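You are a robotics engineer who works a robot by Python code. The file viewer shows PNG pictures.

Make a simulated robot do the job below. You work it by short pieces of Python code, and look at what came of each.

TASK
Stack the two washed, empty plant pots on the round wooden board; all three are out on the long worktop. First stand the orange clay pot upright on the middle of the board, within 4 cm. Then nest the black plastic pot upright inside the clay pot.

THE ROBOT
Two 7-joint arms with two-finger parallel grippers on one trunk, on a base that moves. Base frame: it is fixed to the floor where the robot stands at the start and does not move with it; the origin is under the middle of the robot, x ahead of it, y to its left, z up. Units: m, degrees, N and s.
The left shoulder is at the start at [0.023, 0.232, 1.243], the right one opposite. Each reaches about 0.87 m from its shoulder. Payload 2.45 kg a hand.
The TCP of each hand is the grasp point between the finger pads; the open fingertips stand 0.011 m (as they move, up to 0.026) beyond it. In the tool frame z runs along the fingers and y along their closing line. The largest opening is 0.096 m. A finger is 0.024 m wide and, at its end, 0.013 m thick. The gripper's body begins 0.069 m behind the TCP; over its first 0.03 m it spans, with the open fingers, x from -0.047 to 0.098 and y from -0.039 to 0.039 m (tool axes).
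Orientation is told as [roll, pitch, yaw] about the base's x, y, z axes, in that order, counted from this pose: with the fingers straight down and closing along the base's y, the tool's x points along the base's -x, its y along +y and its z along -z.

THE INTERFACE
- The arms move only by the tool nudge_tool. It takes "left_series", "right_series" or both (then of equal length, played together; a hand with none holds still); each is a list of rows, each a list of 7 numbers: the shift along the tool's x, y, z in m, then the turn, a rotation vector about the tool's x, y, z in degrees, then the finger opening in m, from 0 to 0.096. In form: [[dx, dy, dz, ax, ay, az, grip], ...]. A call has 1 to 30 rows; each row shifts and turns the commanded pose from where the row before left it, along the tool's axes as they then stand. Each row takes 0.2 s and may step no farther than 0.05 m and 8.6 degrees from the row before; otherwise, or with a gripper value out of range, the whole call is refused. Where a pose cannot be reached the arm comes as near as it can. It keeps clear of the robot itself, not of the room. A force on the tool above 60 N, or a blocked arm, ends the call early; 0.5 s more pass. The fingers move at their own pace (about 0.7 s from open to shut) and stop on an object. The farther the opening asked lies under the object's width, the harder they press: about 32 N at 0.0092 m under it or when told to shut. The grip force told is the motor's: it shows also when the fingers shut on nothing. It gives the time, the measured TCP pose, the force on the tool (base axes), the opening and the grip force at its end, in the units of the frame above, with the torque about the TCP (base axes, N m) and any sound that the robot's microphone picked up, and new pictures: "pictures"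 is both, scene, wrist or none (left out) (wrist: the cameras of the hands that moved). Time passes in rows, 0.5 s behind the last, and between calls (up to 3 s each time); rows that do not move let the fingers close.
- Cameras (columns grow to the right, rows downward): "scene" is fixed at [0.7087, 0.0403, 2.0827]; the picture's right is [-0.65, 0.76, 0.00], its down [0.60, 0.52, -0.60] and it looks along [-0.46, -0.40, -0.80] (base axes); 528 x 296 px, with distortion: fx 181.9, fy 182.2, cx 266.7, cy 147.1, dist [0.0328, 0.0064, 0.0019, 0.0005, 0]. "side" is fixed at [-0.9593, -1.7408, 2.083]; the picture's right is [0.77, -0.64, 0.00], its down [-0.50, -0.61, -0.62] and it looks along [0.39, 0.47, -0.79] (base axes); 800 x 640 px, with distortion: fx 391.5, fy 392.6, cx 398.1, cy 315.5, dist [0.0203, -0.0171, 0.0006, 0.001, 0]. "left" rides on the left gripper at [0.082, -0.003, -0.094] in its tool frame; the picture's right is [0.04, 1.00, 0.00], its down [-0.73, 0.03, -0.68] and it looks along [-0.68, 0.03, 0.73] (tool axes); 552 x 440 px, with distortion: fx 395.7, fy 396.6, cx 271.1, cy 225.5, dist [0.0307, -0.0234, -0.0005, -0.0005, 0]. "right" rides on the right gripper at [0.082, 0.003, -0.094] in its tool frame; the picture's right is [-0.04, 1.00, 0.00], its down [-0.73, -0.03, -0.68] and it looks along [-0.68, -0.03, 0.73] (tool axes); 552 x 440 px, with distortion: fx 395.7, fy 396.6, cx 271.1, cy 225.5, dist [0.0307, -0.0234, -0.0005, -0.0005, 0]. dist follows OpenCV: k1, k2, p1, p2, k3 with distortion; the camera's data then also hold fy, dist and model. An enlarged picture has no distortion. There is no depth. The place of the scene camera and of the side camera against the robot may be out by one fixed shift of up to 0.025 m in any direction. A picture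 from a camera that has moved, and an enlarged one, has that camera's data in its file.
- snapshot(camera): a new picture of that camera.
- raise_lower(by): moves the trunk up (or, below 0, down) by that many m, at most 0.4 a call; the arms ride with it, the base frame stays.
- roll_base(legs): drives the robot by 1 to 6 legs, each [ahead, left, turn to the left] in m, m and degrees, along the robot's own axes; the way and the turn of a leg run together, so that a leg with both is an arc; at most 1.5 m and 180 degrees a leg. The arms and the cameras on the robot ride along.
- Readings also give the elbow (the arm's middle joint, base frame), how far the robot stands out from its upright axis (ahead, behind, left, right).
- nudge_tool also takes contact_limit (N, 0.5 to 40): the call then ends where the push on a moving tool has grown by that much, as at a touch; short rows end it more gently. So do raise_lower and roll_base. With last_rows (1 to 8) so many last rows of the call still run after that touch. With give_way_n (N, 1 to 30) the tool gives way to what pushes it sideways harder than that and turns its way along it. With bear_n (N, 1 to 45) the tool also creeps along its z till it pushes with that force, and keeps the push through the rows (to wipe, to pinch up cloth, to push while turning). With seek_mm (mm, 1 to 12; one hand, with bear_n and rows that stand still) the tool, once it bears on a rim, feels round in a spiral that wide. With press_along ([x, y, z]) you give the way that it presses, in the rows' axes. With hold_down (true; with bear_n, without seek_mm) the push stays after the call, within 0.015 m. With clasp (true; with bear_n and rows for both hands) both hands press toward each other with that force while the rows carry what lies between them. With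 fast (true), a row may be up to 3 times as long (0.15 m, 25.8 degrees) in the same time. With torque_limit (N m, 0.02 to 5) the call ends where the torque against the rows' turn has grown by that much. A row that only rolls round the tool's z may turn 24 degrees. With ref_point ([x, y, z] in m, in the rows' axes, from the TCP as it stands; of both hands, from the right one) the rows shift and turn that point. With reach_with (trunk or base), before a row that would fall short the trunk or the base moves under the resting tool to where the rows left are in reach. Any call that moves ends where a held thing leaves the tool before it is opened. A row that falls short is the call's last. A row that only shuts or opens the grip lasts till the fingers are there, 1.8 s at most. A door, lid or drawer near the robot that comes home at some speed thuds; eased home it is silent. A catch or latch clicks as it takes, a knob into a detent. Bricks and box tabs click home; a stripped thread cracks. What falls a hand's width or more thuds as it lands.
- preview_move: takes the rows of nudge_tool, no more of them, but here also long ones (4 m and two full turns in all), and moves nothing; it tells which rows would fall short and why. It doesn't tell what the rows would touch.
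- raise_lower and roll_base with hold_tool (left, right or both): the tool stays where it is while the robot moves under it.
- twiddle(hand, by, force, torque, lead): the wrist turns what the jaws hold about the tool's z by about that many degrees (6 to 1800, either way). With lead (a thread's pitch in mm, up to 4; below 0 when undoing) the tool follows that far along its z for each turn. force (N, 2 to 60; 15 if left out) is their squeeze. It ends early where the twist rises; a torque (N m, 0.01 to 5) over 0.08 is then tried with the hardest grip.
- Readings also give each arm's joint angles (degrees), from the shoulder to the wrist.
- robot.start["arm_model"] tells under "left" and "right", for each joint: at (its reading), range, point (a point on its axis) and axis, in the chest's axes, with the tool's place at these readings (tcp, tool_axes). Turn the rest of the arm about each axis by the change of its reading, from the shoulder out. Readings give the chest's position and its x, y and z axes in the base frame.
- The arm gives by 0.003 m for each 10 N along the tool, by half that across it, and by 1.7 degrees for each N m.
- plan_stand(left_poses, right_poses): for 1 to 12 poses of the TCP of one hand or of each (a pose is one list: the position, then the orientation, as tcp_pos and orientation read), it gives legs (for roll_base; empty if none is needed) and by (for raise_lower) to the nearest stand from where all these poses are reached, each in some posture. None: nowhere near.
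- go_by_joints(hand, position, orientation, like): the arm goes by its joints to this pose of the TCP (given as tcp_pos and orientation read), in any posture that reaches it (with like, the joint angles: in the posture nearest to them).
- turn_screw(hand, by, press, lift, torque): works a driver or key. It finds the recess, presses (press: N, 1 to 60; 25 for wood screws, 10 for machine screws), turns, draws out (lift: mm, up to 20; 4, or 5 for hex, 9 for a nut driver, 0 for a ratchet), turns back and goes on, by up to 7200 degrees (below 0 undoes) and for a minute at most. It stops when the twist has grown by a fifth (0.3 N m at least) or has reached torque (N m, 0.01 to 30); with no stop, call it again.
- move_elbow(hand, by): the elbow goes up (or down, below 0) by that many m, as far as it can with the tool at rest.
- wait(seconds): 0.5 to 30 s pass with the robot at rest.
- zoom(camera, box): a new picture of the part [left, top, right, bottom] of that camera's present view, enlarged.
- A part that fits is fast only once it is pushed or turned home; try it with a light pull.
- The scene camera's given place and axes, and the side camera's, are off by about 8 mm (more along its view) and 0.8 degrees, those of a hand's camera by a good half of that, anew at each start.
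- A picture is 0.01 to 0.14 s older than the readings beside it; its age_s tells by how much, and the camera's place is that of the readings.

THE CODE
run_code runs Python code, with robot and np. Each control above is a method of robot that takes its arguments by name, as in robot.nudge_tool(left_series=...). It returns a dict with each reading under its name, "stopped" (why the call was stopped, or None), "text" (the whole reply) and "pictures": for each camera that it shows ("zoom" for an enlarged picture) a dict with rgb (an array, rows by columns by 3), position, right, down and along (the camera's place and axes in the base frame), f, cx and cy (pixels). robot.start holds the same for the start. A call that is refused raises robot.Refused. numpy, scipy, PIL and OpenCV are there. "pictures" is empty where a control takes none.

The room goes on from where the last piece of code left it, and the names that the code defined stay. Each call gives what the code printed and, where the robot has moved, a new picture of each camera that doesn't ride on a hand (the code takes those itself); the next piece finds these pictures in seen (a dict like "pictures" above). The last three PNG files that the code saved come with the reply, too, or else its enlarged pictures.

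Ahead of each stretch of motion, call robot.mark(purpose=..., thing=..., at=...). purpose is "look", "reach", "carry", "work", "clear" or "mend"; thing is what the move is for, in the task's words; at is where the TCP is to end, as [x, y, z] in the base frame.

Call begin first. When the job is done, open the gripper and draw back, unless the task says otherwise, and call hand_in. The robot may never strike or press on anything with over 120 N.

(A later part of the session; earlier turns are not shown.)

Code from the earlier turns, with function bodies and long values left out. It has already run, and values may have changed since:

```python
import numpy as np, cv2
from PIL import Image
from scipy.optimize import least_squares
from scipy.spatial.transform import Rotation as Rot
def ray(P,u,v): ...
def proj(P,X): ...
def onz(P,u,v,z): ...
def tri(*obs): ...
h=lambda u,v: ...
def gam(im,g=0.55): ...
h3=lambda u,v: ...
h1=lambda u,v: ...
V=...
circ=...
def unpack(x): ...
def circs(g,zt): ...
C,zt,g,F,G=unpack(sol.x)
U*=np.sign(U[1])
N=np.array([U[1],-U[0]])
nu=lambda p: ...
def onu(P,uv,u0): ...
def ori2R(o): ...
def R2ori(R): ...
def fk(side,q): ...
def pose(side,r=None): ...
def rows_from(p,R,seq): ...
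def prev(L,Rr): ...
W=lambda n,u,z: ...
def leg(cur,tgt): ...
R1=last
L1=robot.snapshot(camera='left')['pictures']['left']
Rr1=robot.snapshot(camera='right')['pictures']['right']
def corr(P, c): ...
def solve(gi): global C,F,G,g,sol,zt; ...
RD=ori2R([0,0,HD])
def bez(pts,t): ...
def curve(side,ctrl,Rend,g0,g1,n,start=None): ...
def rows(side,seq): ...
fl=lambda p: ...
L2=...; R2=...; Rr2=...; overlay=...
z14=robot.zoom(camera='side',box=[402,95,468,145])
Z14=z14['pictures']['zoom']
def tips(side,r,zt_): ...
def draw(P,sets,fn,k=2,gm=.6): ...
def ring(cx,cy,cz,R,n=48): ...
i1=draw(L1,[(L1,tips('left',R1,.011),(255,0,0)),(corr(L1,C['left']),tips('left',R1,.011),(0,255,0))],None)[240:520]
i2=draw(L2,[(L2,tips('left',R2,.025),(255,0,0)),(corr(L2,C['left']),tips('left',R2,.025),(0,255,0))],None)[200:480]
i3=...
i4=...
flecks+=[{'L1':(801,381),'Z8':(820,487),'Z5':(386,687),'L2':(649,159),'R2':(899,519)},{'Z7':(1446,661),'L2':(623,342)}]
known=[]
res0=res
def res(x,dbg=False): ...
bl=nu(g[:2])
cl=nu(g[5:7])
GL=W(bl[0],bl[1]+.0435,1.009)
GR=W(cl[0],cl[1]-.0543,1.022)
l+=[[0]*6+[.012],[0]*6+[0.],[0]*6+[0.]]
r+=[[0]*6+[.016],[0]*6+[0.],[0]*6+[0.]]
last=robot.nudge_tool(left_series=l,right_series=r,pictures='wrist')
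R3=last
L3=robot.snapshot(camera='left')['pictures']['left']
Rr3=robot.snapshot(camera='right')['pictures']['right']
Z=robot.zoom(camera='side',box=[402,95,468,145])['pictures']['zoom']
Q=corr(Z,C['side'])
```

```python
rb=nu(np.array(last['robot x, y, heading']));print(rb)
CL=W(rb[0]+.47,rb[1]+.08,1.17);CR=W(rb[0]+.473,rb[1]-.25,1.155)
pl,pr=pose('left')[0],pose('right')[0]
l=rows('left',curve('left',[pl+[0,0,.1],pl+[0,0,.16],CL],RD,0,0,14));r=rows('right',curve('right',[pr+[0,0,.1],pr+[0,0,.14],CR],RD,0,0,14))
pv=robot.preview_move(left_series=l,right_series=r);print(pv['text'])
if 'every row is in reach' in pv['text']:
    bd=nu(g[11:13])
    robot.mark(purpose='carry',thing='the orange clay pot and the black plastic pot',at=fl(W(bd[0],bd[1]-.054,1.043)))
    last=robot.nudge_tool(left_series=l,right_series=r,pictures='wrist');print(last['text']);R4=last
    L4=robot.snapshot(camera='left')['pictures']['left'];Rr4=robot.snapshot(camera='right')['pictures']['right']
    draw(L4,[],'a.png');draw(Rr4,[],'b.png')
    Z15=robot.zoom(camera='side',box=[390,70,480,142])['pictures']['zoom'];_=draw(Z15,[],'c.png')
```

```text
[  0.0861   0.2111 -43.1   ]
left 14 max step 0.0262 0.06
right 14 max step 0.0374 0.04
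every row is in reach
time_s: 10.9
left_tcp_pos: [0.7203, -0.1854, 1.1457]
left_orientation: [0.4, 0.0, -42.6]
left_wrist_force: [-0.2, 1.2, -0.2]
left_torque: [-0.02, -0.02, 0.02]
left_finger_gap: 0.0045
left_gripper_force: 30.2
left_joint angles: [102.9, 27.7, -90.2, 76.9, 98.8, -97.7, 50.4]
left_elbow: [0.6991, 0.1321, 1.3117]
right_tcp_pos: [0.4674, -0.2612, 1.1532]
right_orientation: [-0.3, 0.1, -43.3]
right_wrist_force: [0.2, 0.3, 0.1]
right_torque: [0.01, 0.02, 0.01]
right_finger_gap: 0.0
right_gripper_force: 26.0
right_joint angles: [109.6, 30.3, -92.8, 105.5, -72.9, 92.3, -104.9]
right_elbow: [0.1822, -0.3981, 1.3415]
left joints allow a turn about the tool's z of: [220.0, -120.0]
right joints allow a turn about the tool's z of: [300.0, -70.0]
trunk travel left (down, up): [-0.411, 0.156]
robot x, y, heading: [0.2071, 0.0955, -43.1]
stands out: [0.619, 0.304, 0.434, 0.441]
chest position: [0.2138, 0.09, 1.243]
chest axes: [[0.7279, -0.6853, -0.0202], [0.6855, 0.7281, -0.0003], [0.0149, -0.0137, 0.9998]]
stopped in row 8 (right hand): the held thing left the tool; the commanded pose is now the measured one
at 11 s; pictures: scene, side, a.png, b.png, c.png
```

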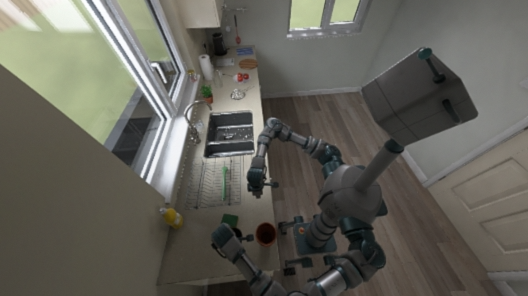

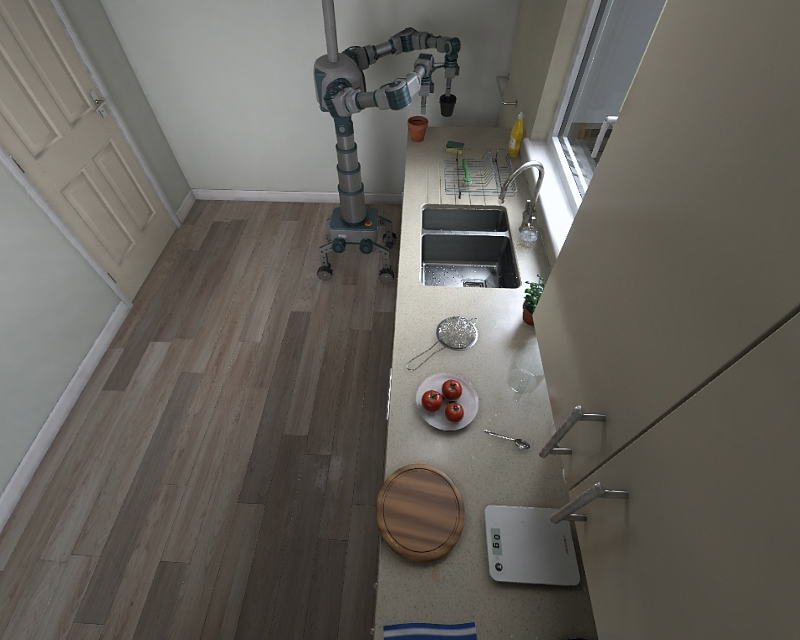

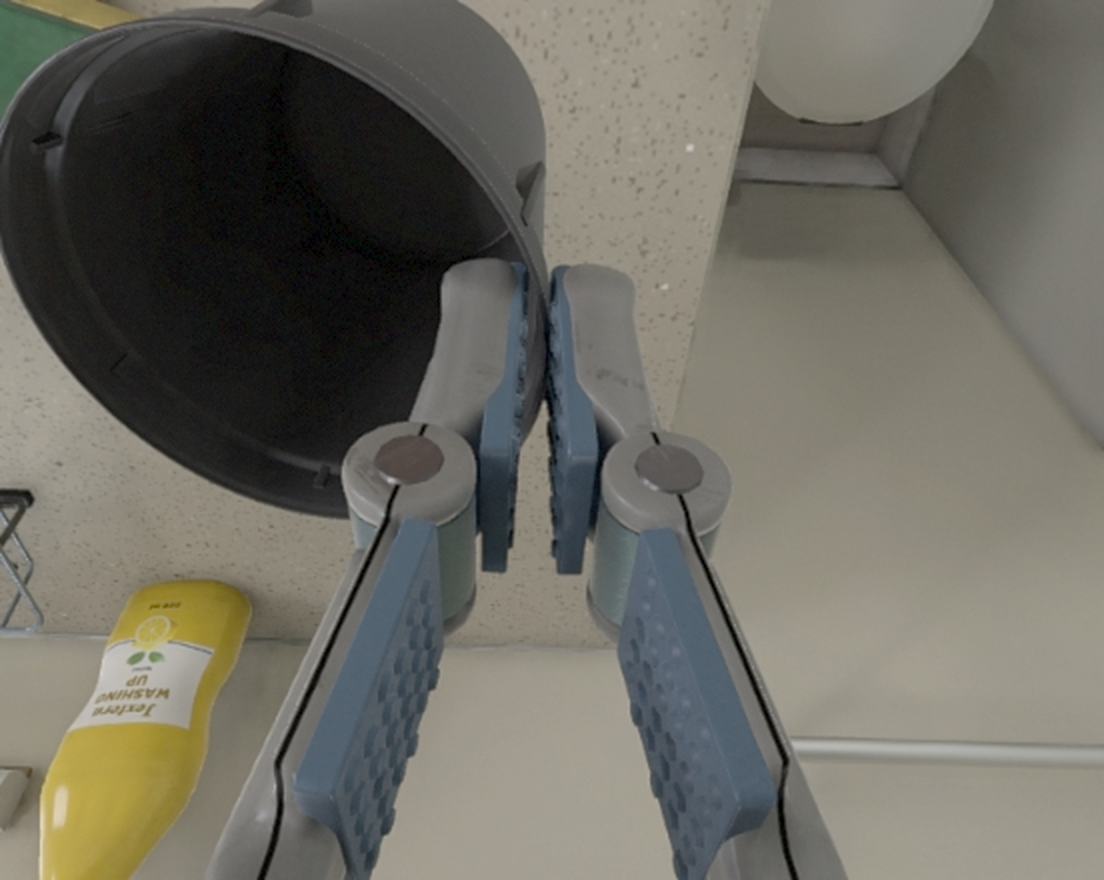

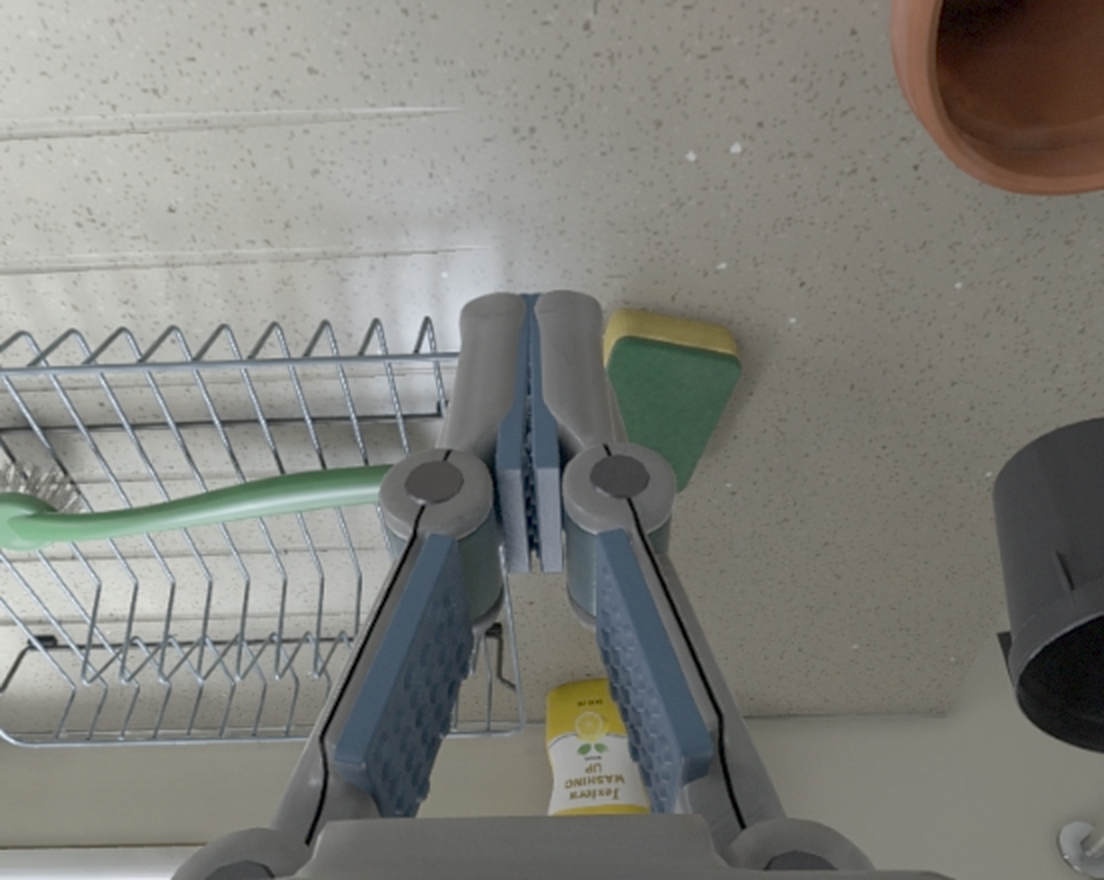

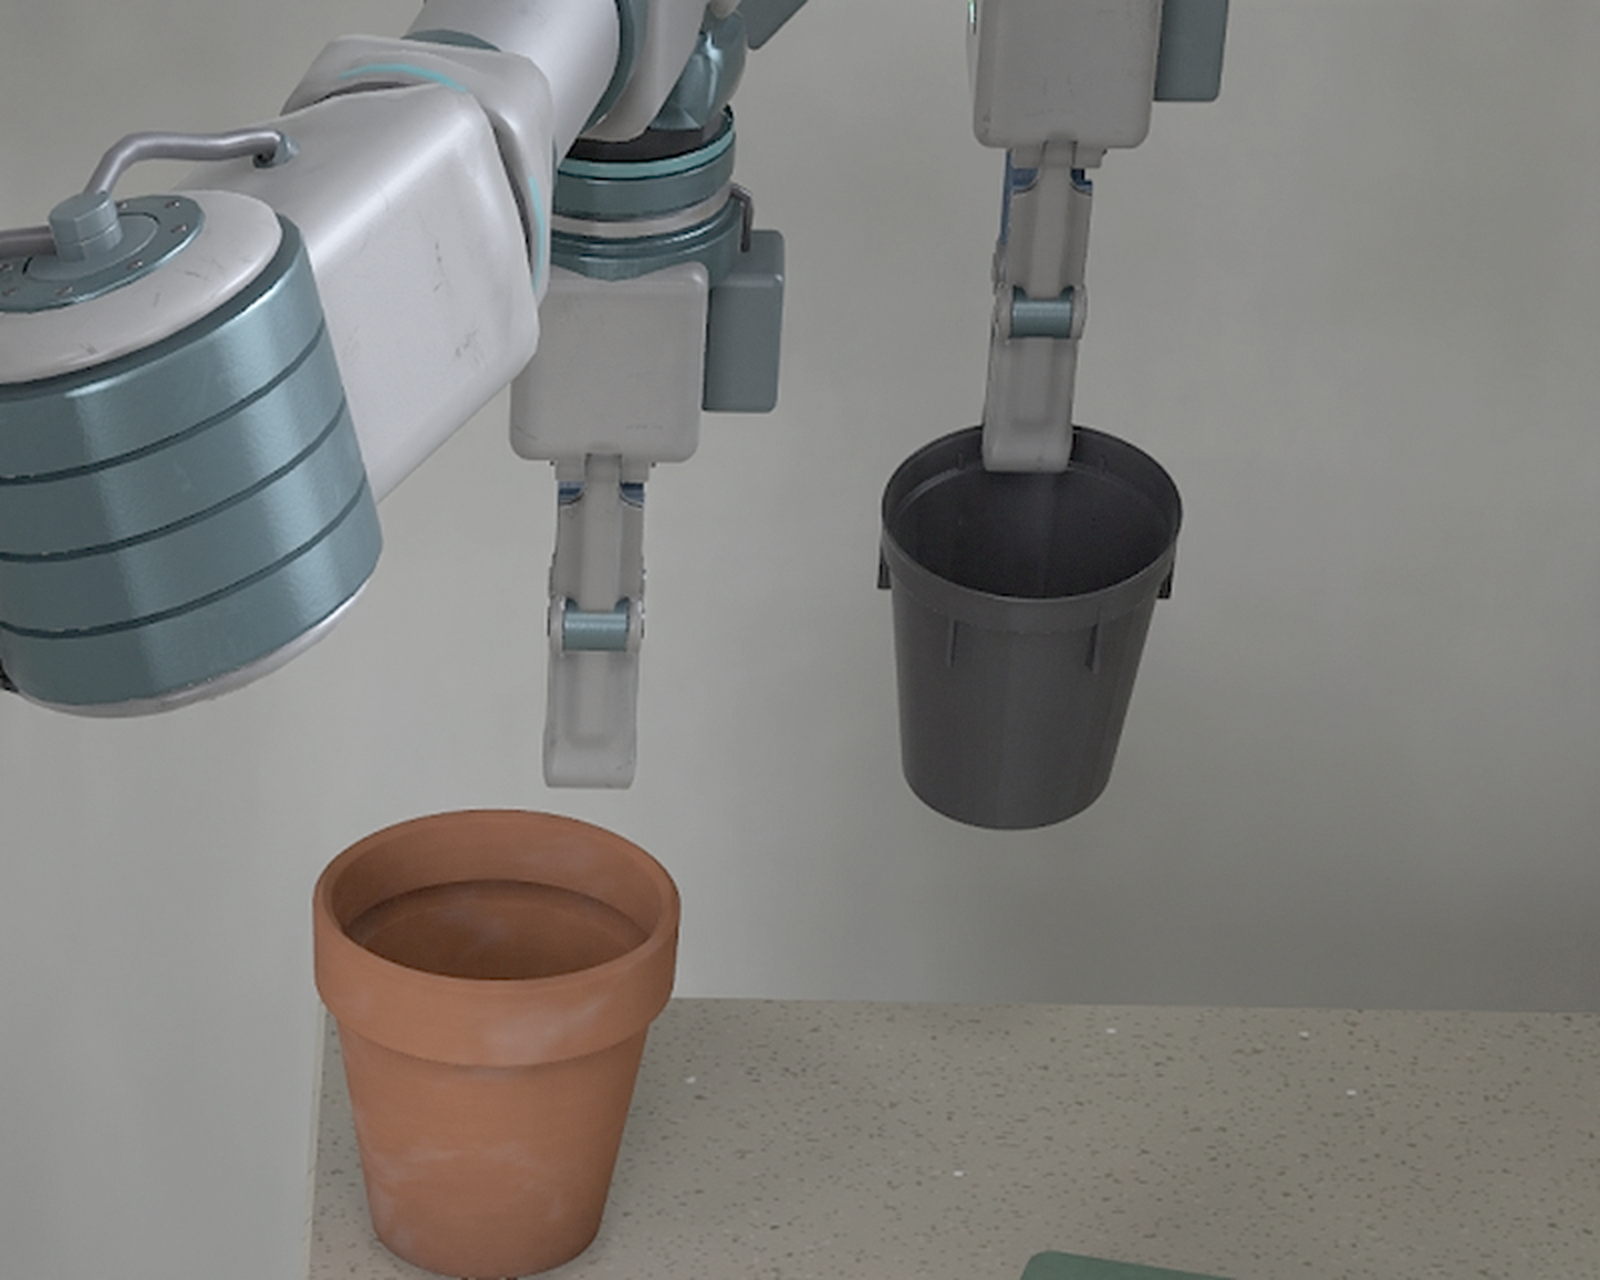

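```python
Z16=robot.zoom(camera='side',box=[395,108,445,148])['pictures']['zoom'];_=draw(Z16,[],'a.png')
Z17=robot.zoom(camera='scene',box=[245,218,287,250])['pictures']['zoom'];_=draw(Z17,[],'b.png',k=3)
print({k:v for k,v in R4.items() if k not in('pictures','text')})
```

```text
{'stopped': 'stopped in row 8 (right hand): the held thing left the tool; the commanded pose is now the measured one', 'time_s': 10.9, 'left_tcp_pos': [0.7203, -0.1854, 1.1457], 'left_orientation': [0.4, 0.0, -42.6], 'left_wrist_force': [-0.2, 1.2, -0.2], 'left_torque': [-0.02, -0.02, 0.02], 'left_finger_gap': 0.0045, 'left_gripper_force': 30.2, 'left_joint angles': [102.9, 27.7, -90.2, 76.9, 98.8, -97.7, 50.4], 'left_elbow': [0.6991, 0.1321, 1.3117], 'right_tcp_pos': [0.4674, -0.2612, 1.1532], 'right_orientation': [-0.3, 0.1, -43.3], 'right_wrist_force': [0.2, 0.3, 0.1], 'right_torque': [0.01, 0.02, 0.01], 'right_finger_gap': 0.0, 'right_gripper_force': 26.0, 'right_joint angles': [109.6, 30.3, -92.8, 105.5, -72.9, 92.3, -104.9], 'right_elbow': [0.1822, -0.3981, 1.3415], "left joints allow a turn about the tool's z of": [220.0, -120.0], "right joints allow a turn about the tool's z of": [300.0, -70.0], 'trunk travel left (down, up)': [-0.411, 0.156], 'robot x, y, heading': [0.2071, 0.0955, -43.1], 'stands out': [0.619, 0.304, 0.434, 0.441], 'chest position': [0.2138, 0.09, 1.243], 'chest axes': [[0.7279, -0.6853, -0.0202], [0.6855, 0.7281, -0.0003], [0.0149, -0.0137, 0.9998]], 'stopped in row 8 (right hand)': 'the held thing left the tool; the commanded pose is now the measured one'}
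at 11 s; pictures: a.png, b.png
```

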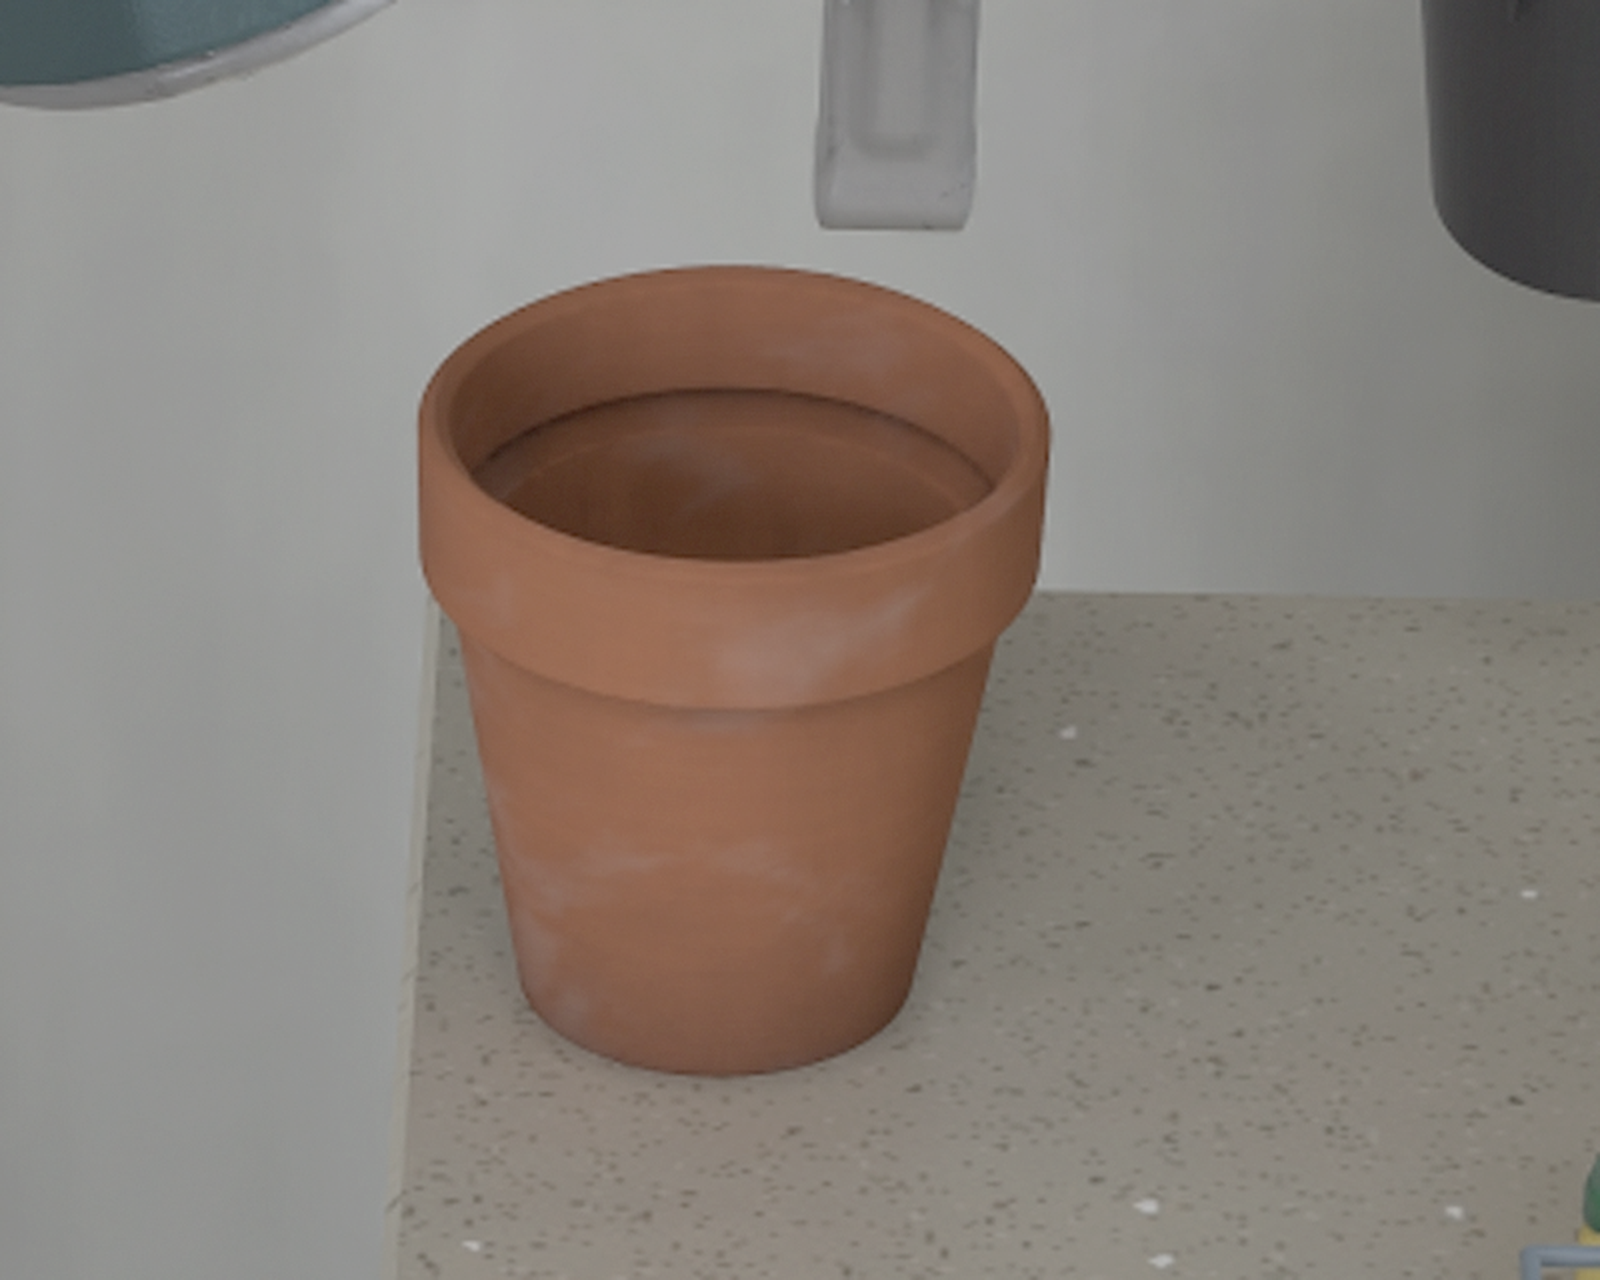

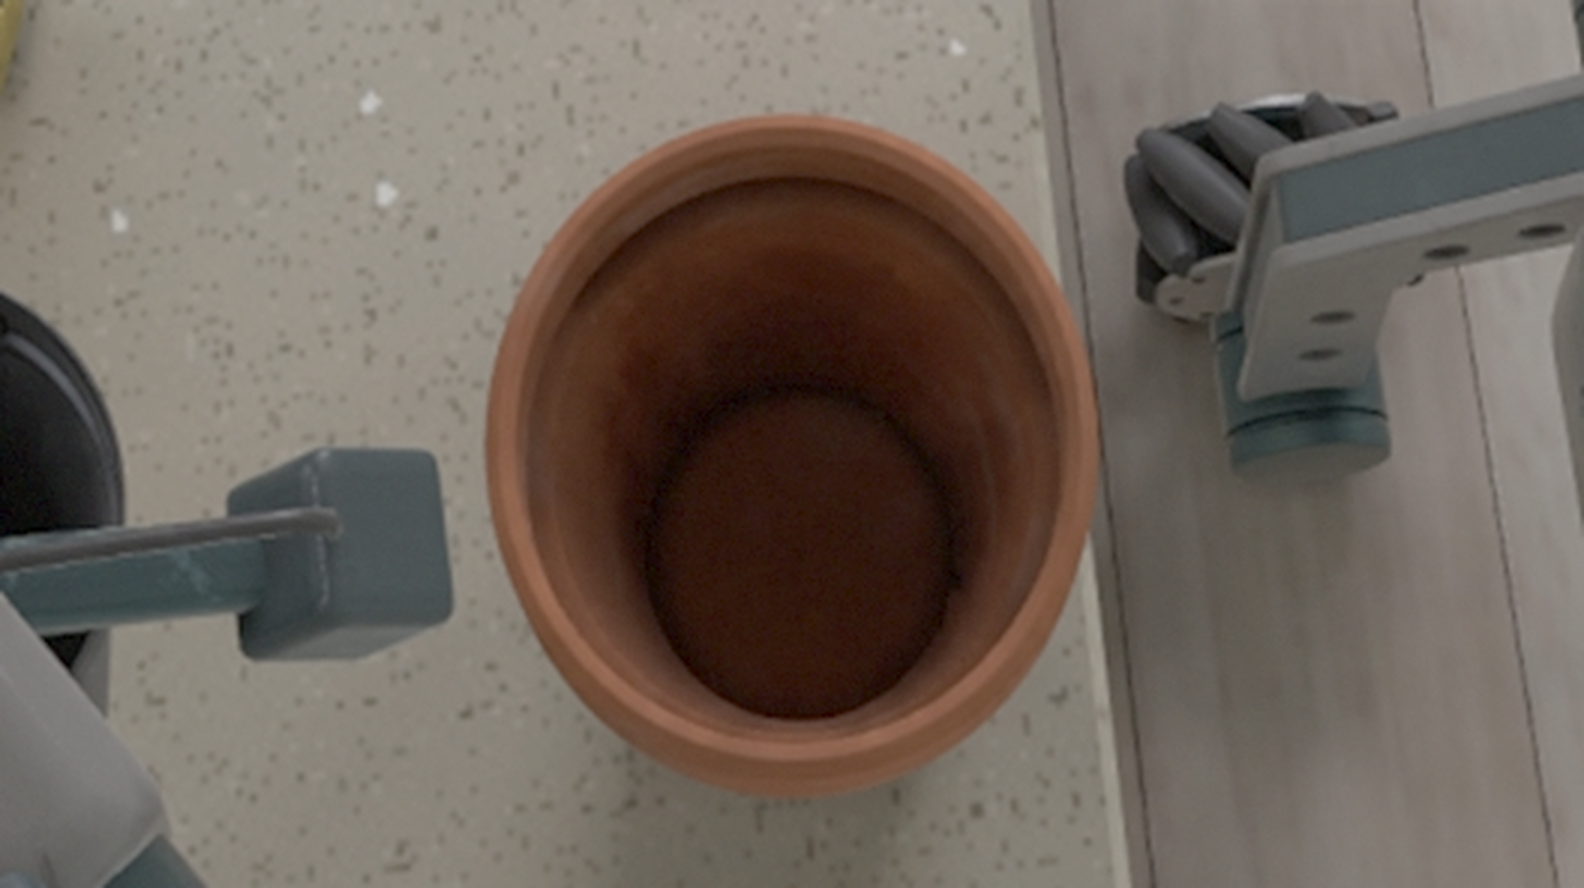

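```python
Q16=corr(Z16,C['side']);Q17=corr(Z17,C['scene']);Q4=corr(Rr4,C['right'])
obs=[(Q17,h3,[(485,450),(520,290),(620,172),(790,113),(950,165),(1060,300),(1100,450)],g[7]-.001,g[8]),
     (Q16,h,[(440,368),(530,302),(640,271),(735,265),(850,276),(960,318),(1035,390)],g[7]-.001,g[8]),
     (Q16,h,[(530,1010),(600,1056),(715,1078),(830,1058),(900,1012)],zt+.001,g[10]),
     (Q4,h,[(930,140),(980,180),(1040,194),(1095,192)],g[7]-.001,g[8])]
def rr(c):return np.concatenate([[np.hypot(*(onz(Q,*f(*p),z)[:2]-c))-R for p in ps] for Q,f,ps,z,R in obs])
s=least_squares(rr,g[5:7]);cc=s.x;print(nu(cc),np.round(s.fun*1000,1))
def prof(Q,uv,c):
    o,d=ray(Q,*uv);t=(c-o[:2])@d[:2]/(d[:2]@d[:2]);X=o+t*d;return np.hypot(*(X[:2]-c)).round(4),(X[2]-zt).round(4)
for p in[(418,425),(421,565),(461,632),(490,810),(521,990),(1051,430),(1040,572),(997,638),(955,810),(910,990)]:print(p,prof(Q16,h(*p),cc))
def oncyl(Q,uv,c,R,far):
    o,d=ray(Q,*uv);a=d[:2]@d[:2];b=(o[:2]-c)@d[:2];k=(o[:2]-c)@(o[:2]-c)-R*R;t=(-b+(1 if far else -1)*np.sqrt(b*b-a*k))/a;return g[7]-(o+t*d)[2]
print('collar low',oncyl(Q16,h(730,709),cc,.0575,0),'inner step',oncyl(Q16,h(735,389),cc,.052,1),oncyl(Q16,h(735,425),cc,.046,1))
p,R=pose('right',R3);Q=corr(Rr3,C['right'])
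for uv,x in(((475,453),.012),((490,568),-.012),((500,294),.012)):
    o,d=ray(Q,*h(*uv));o=R.T@(o-p);d=R.T@d;print('pad',o+d*(x-o[0])/d[0])
# black pot in the left hand
def fit_held(P,cam,r,pts,Rr,x0,f=h):
    Q=corr(P,C[cam]);p,R=pose(cam,r);rs=[ray(Q,*f(*q)) for q in pts];rs=[(R.T@(o-p),R.T@d) for o,d in rs]
    Rr=np.broadcast_to(Rr,len(pts))
    def e(x):
        n=np.array([x[3],x[4],1]);n/=np.linalg.norm(n)
        return [np.linalg.norm(o+d*((x[:3]-o)@n)/(d@n)-x[:3])-Ri for (o,d),Ri in zip(rs,Rr)]
    s=least_squares(e,x0);print(s.x,np.degrees(np.arctan(s.x[3:])),np.round(s.fun*1000,1));return s.x
hb=fit_held(L4,'left',R4,[(0,125),(45,62),(110,28),(190,18),(280,33),(360,72),(440,130),(500,200),(535,270),(10,285),(60,365),(130,432),(220,485),(330,516)],.0449,[0,-.043,.02,0,0])
```

```text
[0.4941 0.2892] [-0.3  0.1  0.   0.5 -0.3 -1.   0.6 -0.7  0.4  1.6  1.6  1.8 -0.2 -1.3
  1.   0.7  1.3  0.6  0.7  2.   0.4 -0.5 -0.2]
(418, 425) (np.float64(0.0575), np.float64(0.1042))
(421, 565) (np.float64(0.0566), np.float64(0.0785))
(461, 632) (np.float64(0.049), np.float64(0.066))
(490, 810) (np.float64(0.0431), np.float64(0.0323))
(521, 990) (np.float64(0.0366), np.float64(-0.0025))
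(1051, 430) (np.float64(0.0577), np.float64(0.1052))
(1040, 572) (np.float64(0.0571), np.float64(0.0792))
(997, 638) (np.float64(0.0499), np.float64(0.0667))
(955, 810) (np.float64(0.0437), np.float64(0.034))
(910, 990) (np.float64(0.0369), np.float64(-0.0011))
collar low 0.02486238835541732 inner step 0.020225785593711354 0.023983327193534798
pad [ 0.012  -0.0052 -0.0157]
pad [-0.012  -0.0054 -0.0165]
pad [ 0.012  -0.0033  0.0247]
[ 0.002  -0.0435  0.0216  0.0047  0.1456] [0.2693 8.2847] [-0.1 -0.1 -0.1  0.   0.2 -0.1  0.   0.  -0.1  0.1  0.1 -0.  -0.2  0.1]
at 11 s; pictures: none, as the robot has not moved
```

```python
N3=np.r_[N,0];U3=np.r_[U,0]
tilt=lambda a:Rot.from_rotvec(N3*np.radians(a)).as_matrix()@RD
RT=tilt(10.5);print(nu(RT[:,2]))
cl=nu(cc);GR=W(cl[0],cl[1]-.0528,1.002)
seq=curve('right',[GR-RT[:,2]*.13,GR-RT[:,2]*.11,GR-RT[:,2]*.06,GR],RT,0,.04,14)
seq=[(p,R,min(.04,.014*(i+1))) for i,(p,R,_) in enumerate(seq)]
for p,R,gp in seq:print(RT.T@(p+R[:,2]*.026-GR),gp)
seq[-1]=(*seq[-1][:2],.032)
r=rows('right',seq)+[[0]*6+[.02],[0]*6+[0.],[0]*6+[0.]]
pv=robot.preview_move(right_series=r);print(pv['text'])
ok=all(abs((RT.T@(p+R[:,2]*.026-GR))[1])<.008 for p,R,_ in seq if (RT.T@(p+R[:,2]*.026-GR))[2]>-.022)
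if 'every row is in reach' in pv['text'] and ok:
    robot.mark(purpose='mend',thing='the orange clay pot',at=fl(GR))
    last=robot.nudge_tool(right_series=r,pictures='wrist');print(last['text']);R5=last;print(GR)
    Rr5=robot.snapshot(camera='right')['pictures']['right'];Q=corr(Rr5,C['right'])
    draw(Rr5,[(Q,ring(*cc,g[7],g[9]),(0,255,0))],'a.png')
    Z=robot.zoom(camera='side',box=[390,76,480,148])['pictures']['zoom'];_=draw(Z,[(corr(Z,C['side']),ring(*cc,g[7],g[9]),(0,255,0))],'b.png',k=1)
```

```text
[-0.      0.1822 -0.9833]
[-0.0238 -0.0774 -0.1398] 0.014
[-0.0209 -0.0685 -0.1353] 0.028
[-0.0173 -0.0571 -0.1291] 0.04
[-0.0131 -0.0439 -0.1208] 0.04
[-0.0086 -0.0299 -0.1099] 0.04
[-0.0046 -0.0172 -0.0954] 0.04
[-0.0019 -0.0084 -0.0772] 0.04
[-0.0007 -0.004  -0.0575] 0.04
[-0.0002 -0.0021 -0.0381] 0.04
[-0.     -0.0012 -0.0201] 0.04
[-0.     -0.0007 -0.0043] 0.04
[ 0.     -0.0004  0.009 ] 0.04
[ 0.     -0.0002  0.0191] 0.04
[-0.     0.     0.026] 0.04
right 14 max step 0.0201 1.05
every row is in reach
time_s: 15.3
left_tcp_pos: [0.7205, -0.1849, 1.1457]
left_orientation: [0.4, 0.0, -42.6]
left_wrist_force: [-0.5, -0.3, -0.7]
left_mean force: [0.17, 0.12, -0.52]
left_torque: [0.03, -0.01, -0.02]
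left_finger_gap: 0.0045
left_gripper_force: 30.3
left_joint angles: [103.0, 27.7, -90.2, 76.9, 98.8, -97.7, 50.4]
left_elbow: [0.7022, 0.133, 1.3104]
right_tcp_pos: [0.5223, -0.166, 1.0026]
right_orientation: [11.4, 0.1, -42.9]
right_wrist_force: [-0.7, 0.8, 2.2]
right_mean force: [-0.31, 0.99, 0.57]
right_torque: [0.2, -0.21, 0.04]
right_finger_gap: 0.0121
right_gripper_force: 32.0
right_joint angles: [93.8, 20.8, -99.0, 107.7, -89.4, 70.2, -93.8]
right_elbow: [0.2444, -0.3836, 1.2554]
right joints allow a turn about the tool's z of: [270.0, -70.0]
trunk travel left (down, up): [-0.411, 0.156]
robot x, y, heading: [0.207, 0.0954, -43.1]
stands out: [0.618, 0.304, 0.435, 0.387]
chest position: [0.214, 0.0906, 1.2421]
chest axes: [[0.728, -0.6853, -0.0202], [0.6854, 0.7282, -0.0006], [0.0152, -0.0134, 0.9998]]
[ 0.5224 -0.1648  1.002 ]
at 15 s; pictures: scene, side, a.png, b.png
```

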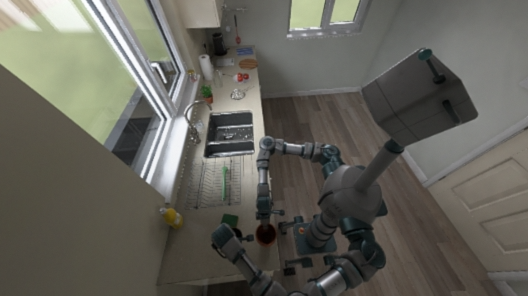

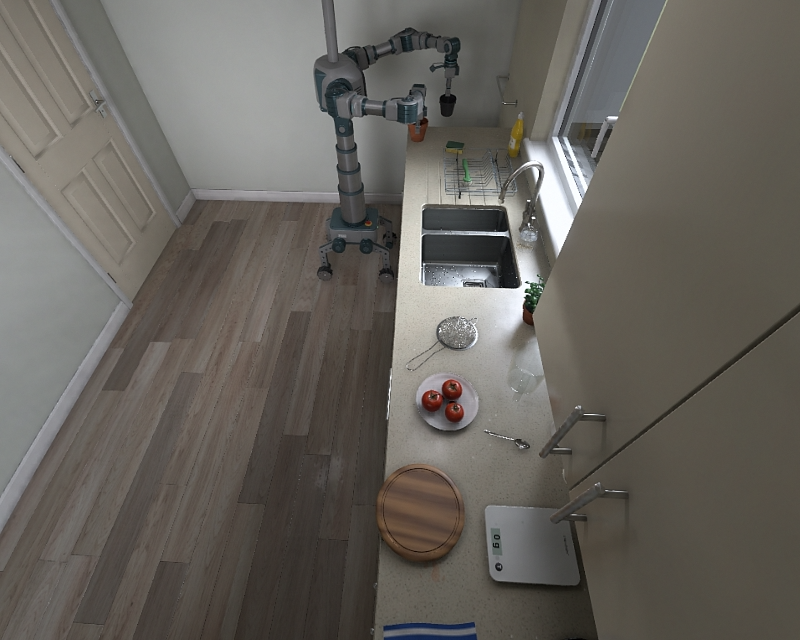

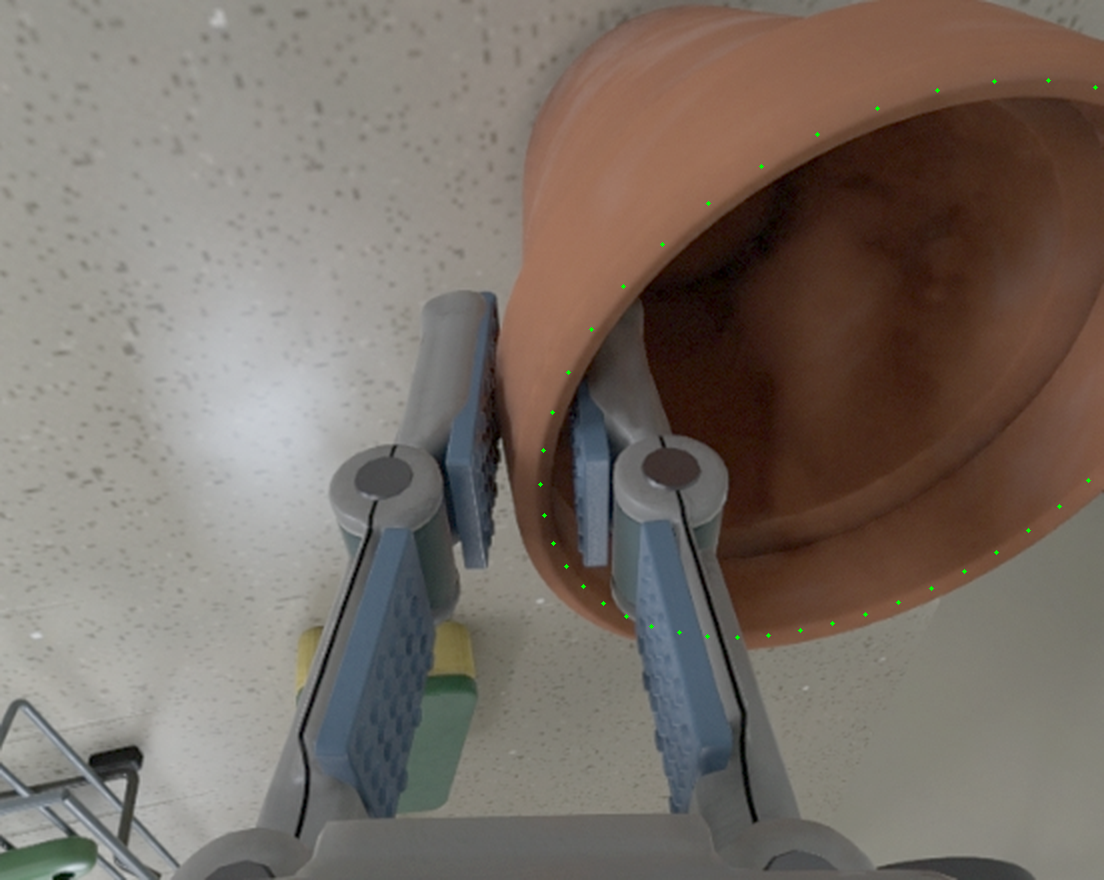

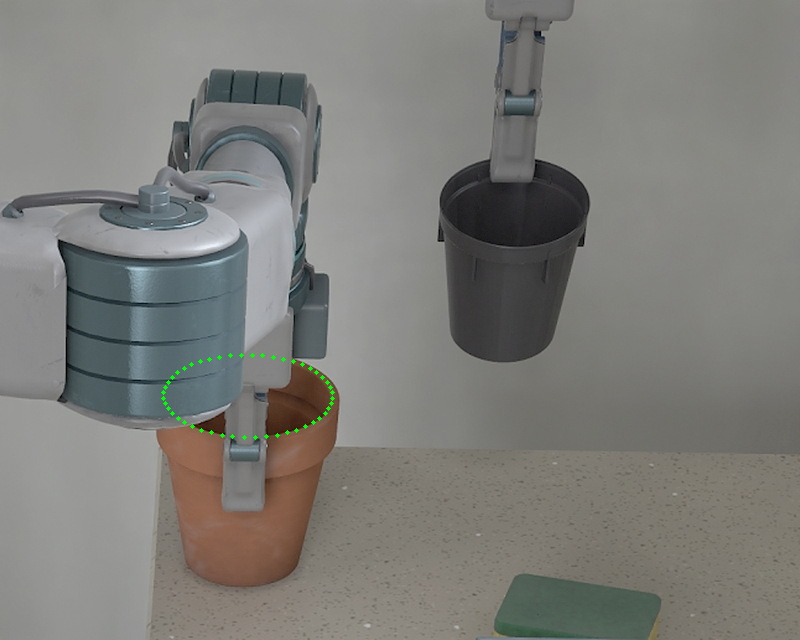

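```python
pr,Rr_=pose('right')
r=rows('right',curve('right',[pr+[0,0,.022]],Rr_,0,0,6))+[[0]*7]*3
robot.mark(purpose='carry',thing='the orange clay pot',at=fl(W(bd[0],bd[1]-.053,1.021)))
last=robot.nudge_tool(right_series=r,pictures='wrist');print(last['text']);R6=last
Rr6=robot.snapshot(camera='right')['pictures']['right']
draw(Rr6,[],'a.png')
Z=robot.zoom(camera='side',box=[395,108,445,148])['pictures']['zoom'];_=draw(Z,[],'b.png',k=1)
```

```text
right 6 max step 0.0049 0.0
time_s: 17.2
left_tcp_pos: [0.7208, -0.185, 1.1455]
left_orientation: [0.4, 0.0, -42.6]
left_wrist_force: [0.6, 0.1, -0.8]
left_mean force: [-0.24, 0.25, -0.33]
left_torque: [0.01, -0.02, 0.04]
left_finger_gap: 0.0045
left_gripper_force: 30.1
left_joint angles: [103.1, 27.7, -90.2, 77.0, 98.9, -97.7, 50.4]
left_elbow: [0.7026, 0.1326, 1.3084]
right_tcp_pos: [0.5237, -0.1649, 1.0243]
right_orientation: [10.4, 0.0, -43.0]
right_wrist_force: [0.1, -0.6, -4.7]
right_mean force: [-0.11, 0.02, -5.19]
right_torque: [-0.21, 0.15, 0.01]
right_finger_gap: 0.0121
right_gripper_force: 31.4
right_joint angles: [95.8, 20.4, -97.5, 107.6, -87.0, 72.8, -93.5]
right_elbow: [0.2431, -0.3832, 1.2679]
right joints allow a turn about the tool's z of: [270.0, -70.0]
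trunk travel left (down, up): [-0.411, 0.156]
robot x, y, heading: [0.2071, 0.0954, -43.1]
stands out: [0.619, 0.304, 0.435, 0.383]
chest position: [0.2142, 0.0894, 1.2424]
chest axes: [[0.728, -0.6853, -0.0208], [0.6854, 0.7282, -0.0008], [0.0157, -0.0137, 0.9998]]
at 17 s; pictures: scene, side, a.png, b.png
```

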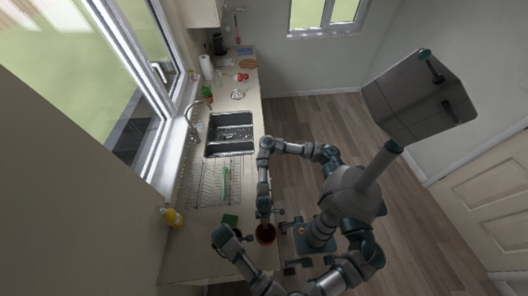

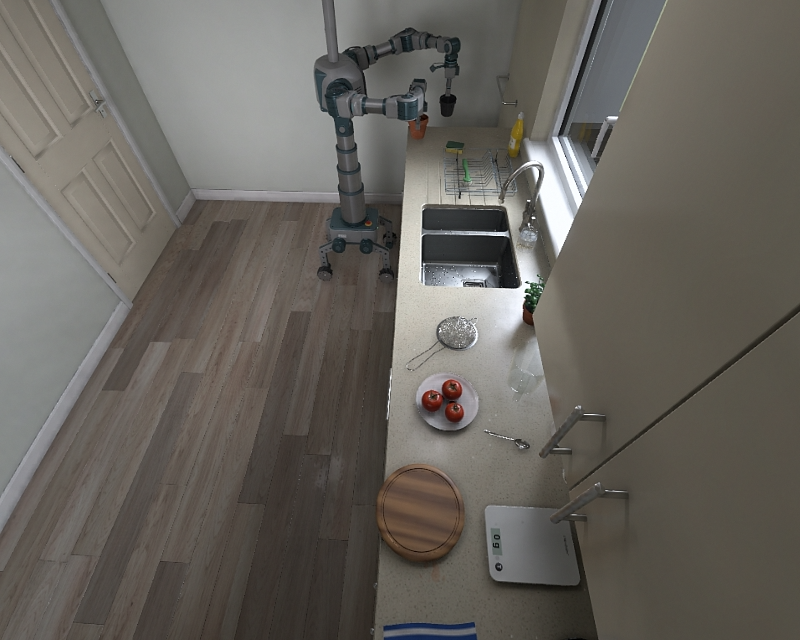

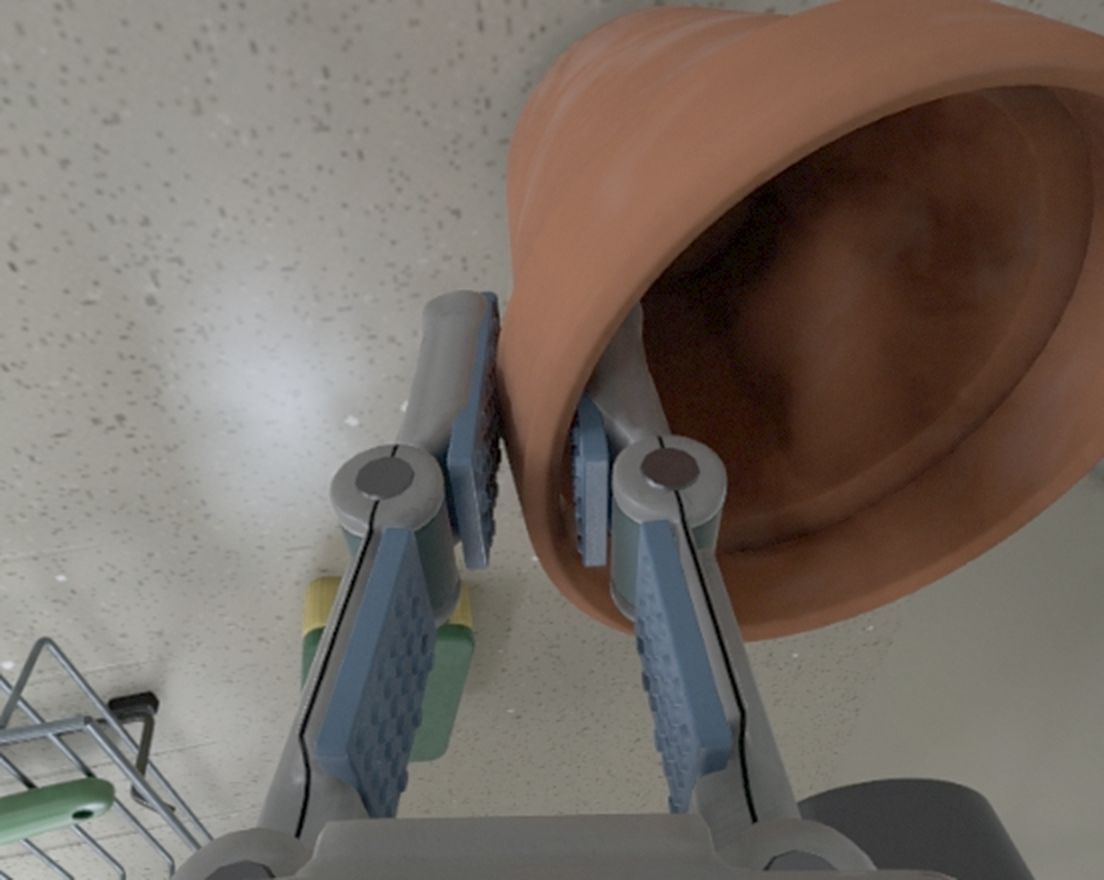

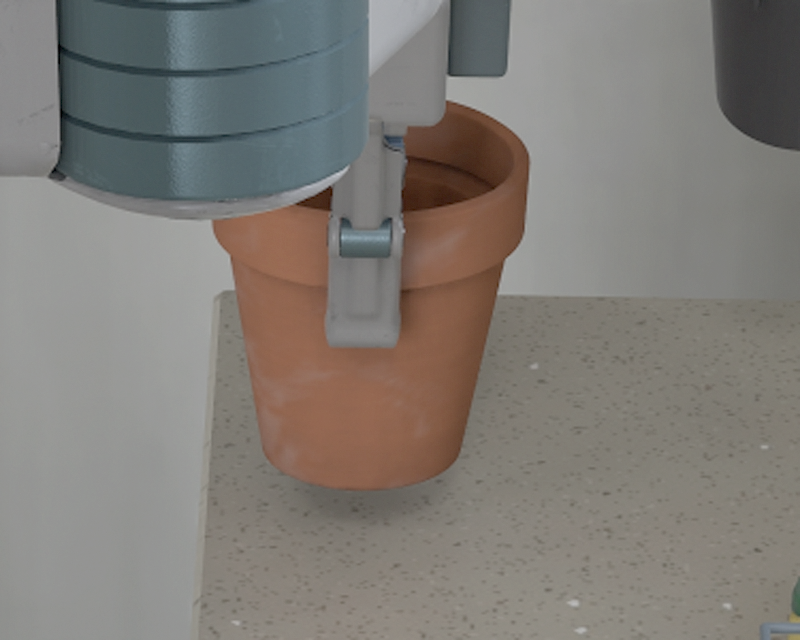

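```python
inn=[(590,378),(625,315),(680,252),(750,192),(830,141),(910,106),(990,88),(1060,87)]
out=[(545,570),(585,612),(630,633),(770,638),(850,620),(940,580),(1030,520),(1095,463)]
hc=fit_held(Rr6,'right',R6,inn+out,[.0522]*len(inn)+[.0578]*len(out),[0,.055,0,0,-.2])
inn5=[(600,350),(640,294),(700,236),(770,184),(850,139),(930,110),(1010,97),(1080,100)]
out5=[(545,580),(585,617),(630,638),(780,647),(860,634),(950,602),(1030,557),(1095,504)]
h5=fit_held(Rr5,'right',R5,inn5+out5,[.0522]*len(inn)+[.0578]*len(out),[0,.055,0,0,-.2])
def potw(side,hx,H,r=None):
    p,R=pose(side,r);n=np.array([hx[3],hx[4],1]);n/=np.linalg.norm(n);top=p+R@hx[:3];ax=R@n
    return nu(top),nu(top+ax*H),np.degrees(np.arcsin(nu(ax)[:2]))
print(potw('right',h5,.105,R5));print(potw('right',hc,.105));print(potw('left',hb,.0835))
```

```text
[ 0.0001  0.0551  0.0007  0.0036 -0.2577] [  0.2077 -14.4504] [-0.3  0.1 -0.  -0.1 -0.   0.1  0.   0.   0.2  0.2 -0.1 -0.7  0.4  0.4
 -0.1 -0.2]
[-0.0004  0.0567 -0.0027  0.0025 -0.188 ] [  0.1435 -10.6498] [-0.2 -0.1 -0.2 -0.2  0.1  0.2  0.1  0.   0.4  0.3 -0.  -1.3  0.2  1.
  0.6 -1. ]
(array([0.4951, 0.2906, 1.0165]), array([0.4947, 0.2919, 0.9115]), array([-0.2434,  0.7495]))
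(array([0.495 , 0.2916, 1.0335]), array([0.4946, 0.2842, 0.9288]), array([-0.1953, -4.0507]))
(array([0.6512, 0.3138, 1.1236]), array([0.6507, 0.3264, 1.041 ]), array([-0.3392,  8.682 ]))
at 17 s; pictures: none, as the robot has not moved
```

```python
RC=tilt(14.6);RB=tilt(-8.3)
CL=W(rb[0]+.47,rb[1]+.07,1.16);CR=W(rb[0]+.468,rb[1]-.25,1.12)
pl,pr=pose('left')[0],pose('right')[0]
l=rows('left',curve('left',[CL],RB,0,0,17));r=rows('right',curve('right',[pr+[0,0,.04],CR],RC,0,0,17))
pv=robot.preview_move(left_series=l,right_series=r);print(pv['text'])
if 'every row is in reach' in pv['text']:
    robot.mark(purpose='carry',thing='the orange clay pot and the black plastic pot',at=fl(W(bd[0],bd[1]-.053,1.02)))
    last=robot.nudge_tool(left_series=l,right_series=r,pictures='wrist');print(last['text']);R7=last
    L7=robot.snapshot(camera='left')['pictures']['left'];Rr7=robot.snapshot(camera='right')['pictures']['right']
    def held_ring(side,hx,Rr,dz=0,r=None):
        p,R=pose(side,r);n=np.array([hx[3],hx[4],1]);n/=np.linalg.norm(n);a=np.cross([0,1,0],n);a/=np.linalg.norm(a);b=np.cross(n,a)
        return np.array([p+R@(hx[:3]+n*dz+Rr*(a*np.cos(t)+b*np.sin(t))) for t in np.linspace(0,2*np.pi,48,endpoint=False)])
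    def showheld(Lp,Rp,ex=[]):
        if Lp:
            Q=corr(Lp,C['left']);draw(Lp,[(Q,held_ring('left',hb,.0449),(0,255,0))]+[(Q,e,(255,0,0)) for e in ex],'a.png')
        if Rp:
            Q=corr(Rp,C['right']);draw(Rp,[(Q,held_ring('right',hc,.0522),(0,255,0)),(Q,held_ring('right',hc,.0578),(0,255,255))]+[(Q,e,(255,0,0)) for e in ex],'b.png')
    showheld(L7,Rr7);print(potw('right',hc,.106));print(potw('left',hb,.0835))
```

```text
left 17 max step 0.01 0.7
right 17 max step 0.0245 0.34
every row is in reach
time_s: 21.9
left_tcp_pos: [0.597, -0.1724, 1.1608]
left_orientation: [-8.4, 0.1, -43.1]
left_wrist_force: [-0.3, -0.4, -0.5]
left_torque: [0.0, -0.02, 0.0]
left_finger_gap: 0.0045
left_gripper_force: 30.2
left_joint angles: [102.7, 31.3, -84.7, 99.3, 104.7, -91.5, 69.9]
left_elbow: [0.709, 0.1518, 1.3112]
right_tcp_pos: [0.3763, -0.4055, 1.1184]
right_orientation: [14.6, 0.0, -43.4]
right_wrist_force: [0.1, 0.8, -5.6]
right_torque: [-0.2, 0.21, 0.0]
right_finger_gap: 0.0121
right_gripper_force: 31.8
right_joint angles: [101.0, 58.4, -89.9, 105.2, -72.9, 86.2, -132.4]
right_elbow: [0.0212, -0.431, 1.2767]
left joints allow a turn about the tool's z of: [240.0, -130.0]
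right joints allow a turn about the tool's z of: [310.0, -40.0]
trunk travel left (down, up): [-0.411, 0.156]
robot x, y, heading: [0.2071, 0.0954, -43.1]
stands out: [0.52, 0.303, 0.45, 0.579]
chest position: [0.2122, 0.0887, 1.243]
chest axes: [[0.728, -0.6853, -0.0199], [0.6854, 0.7281, 0.0012], [0.0137, -0.0146, 0.9998]]
(array([0.552 , 0.0144, 1.1316]), array([0.5517, 0.0147, 1.0256]), array([-0.2003,  0.1507]))
(array([0.5518, 0.2357, 1.1458]), array([0.5512, 0.2355, 1.0623]), array([-0.3665, -0.1152]))
at 22 s; pictures: scene, side, a.png, b.png
```

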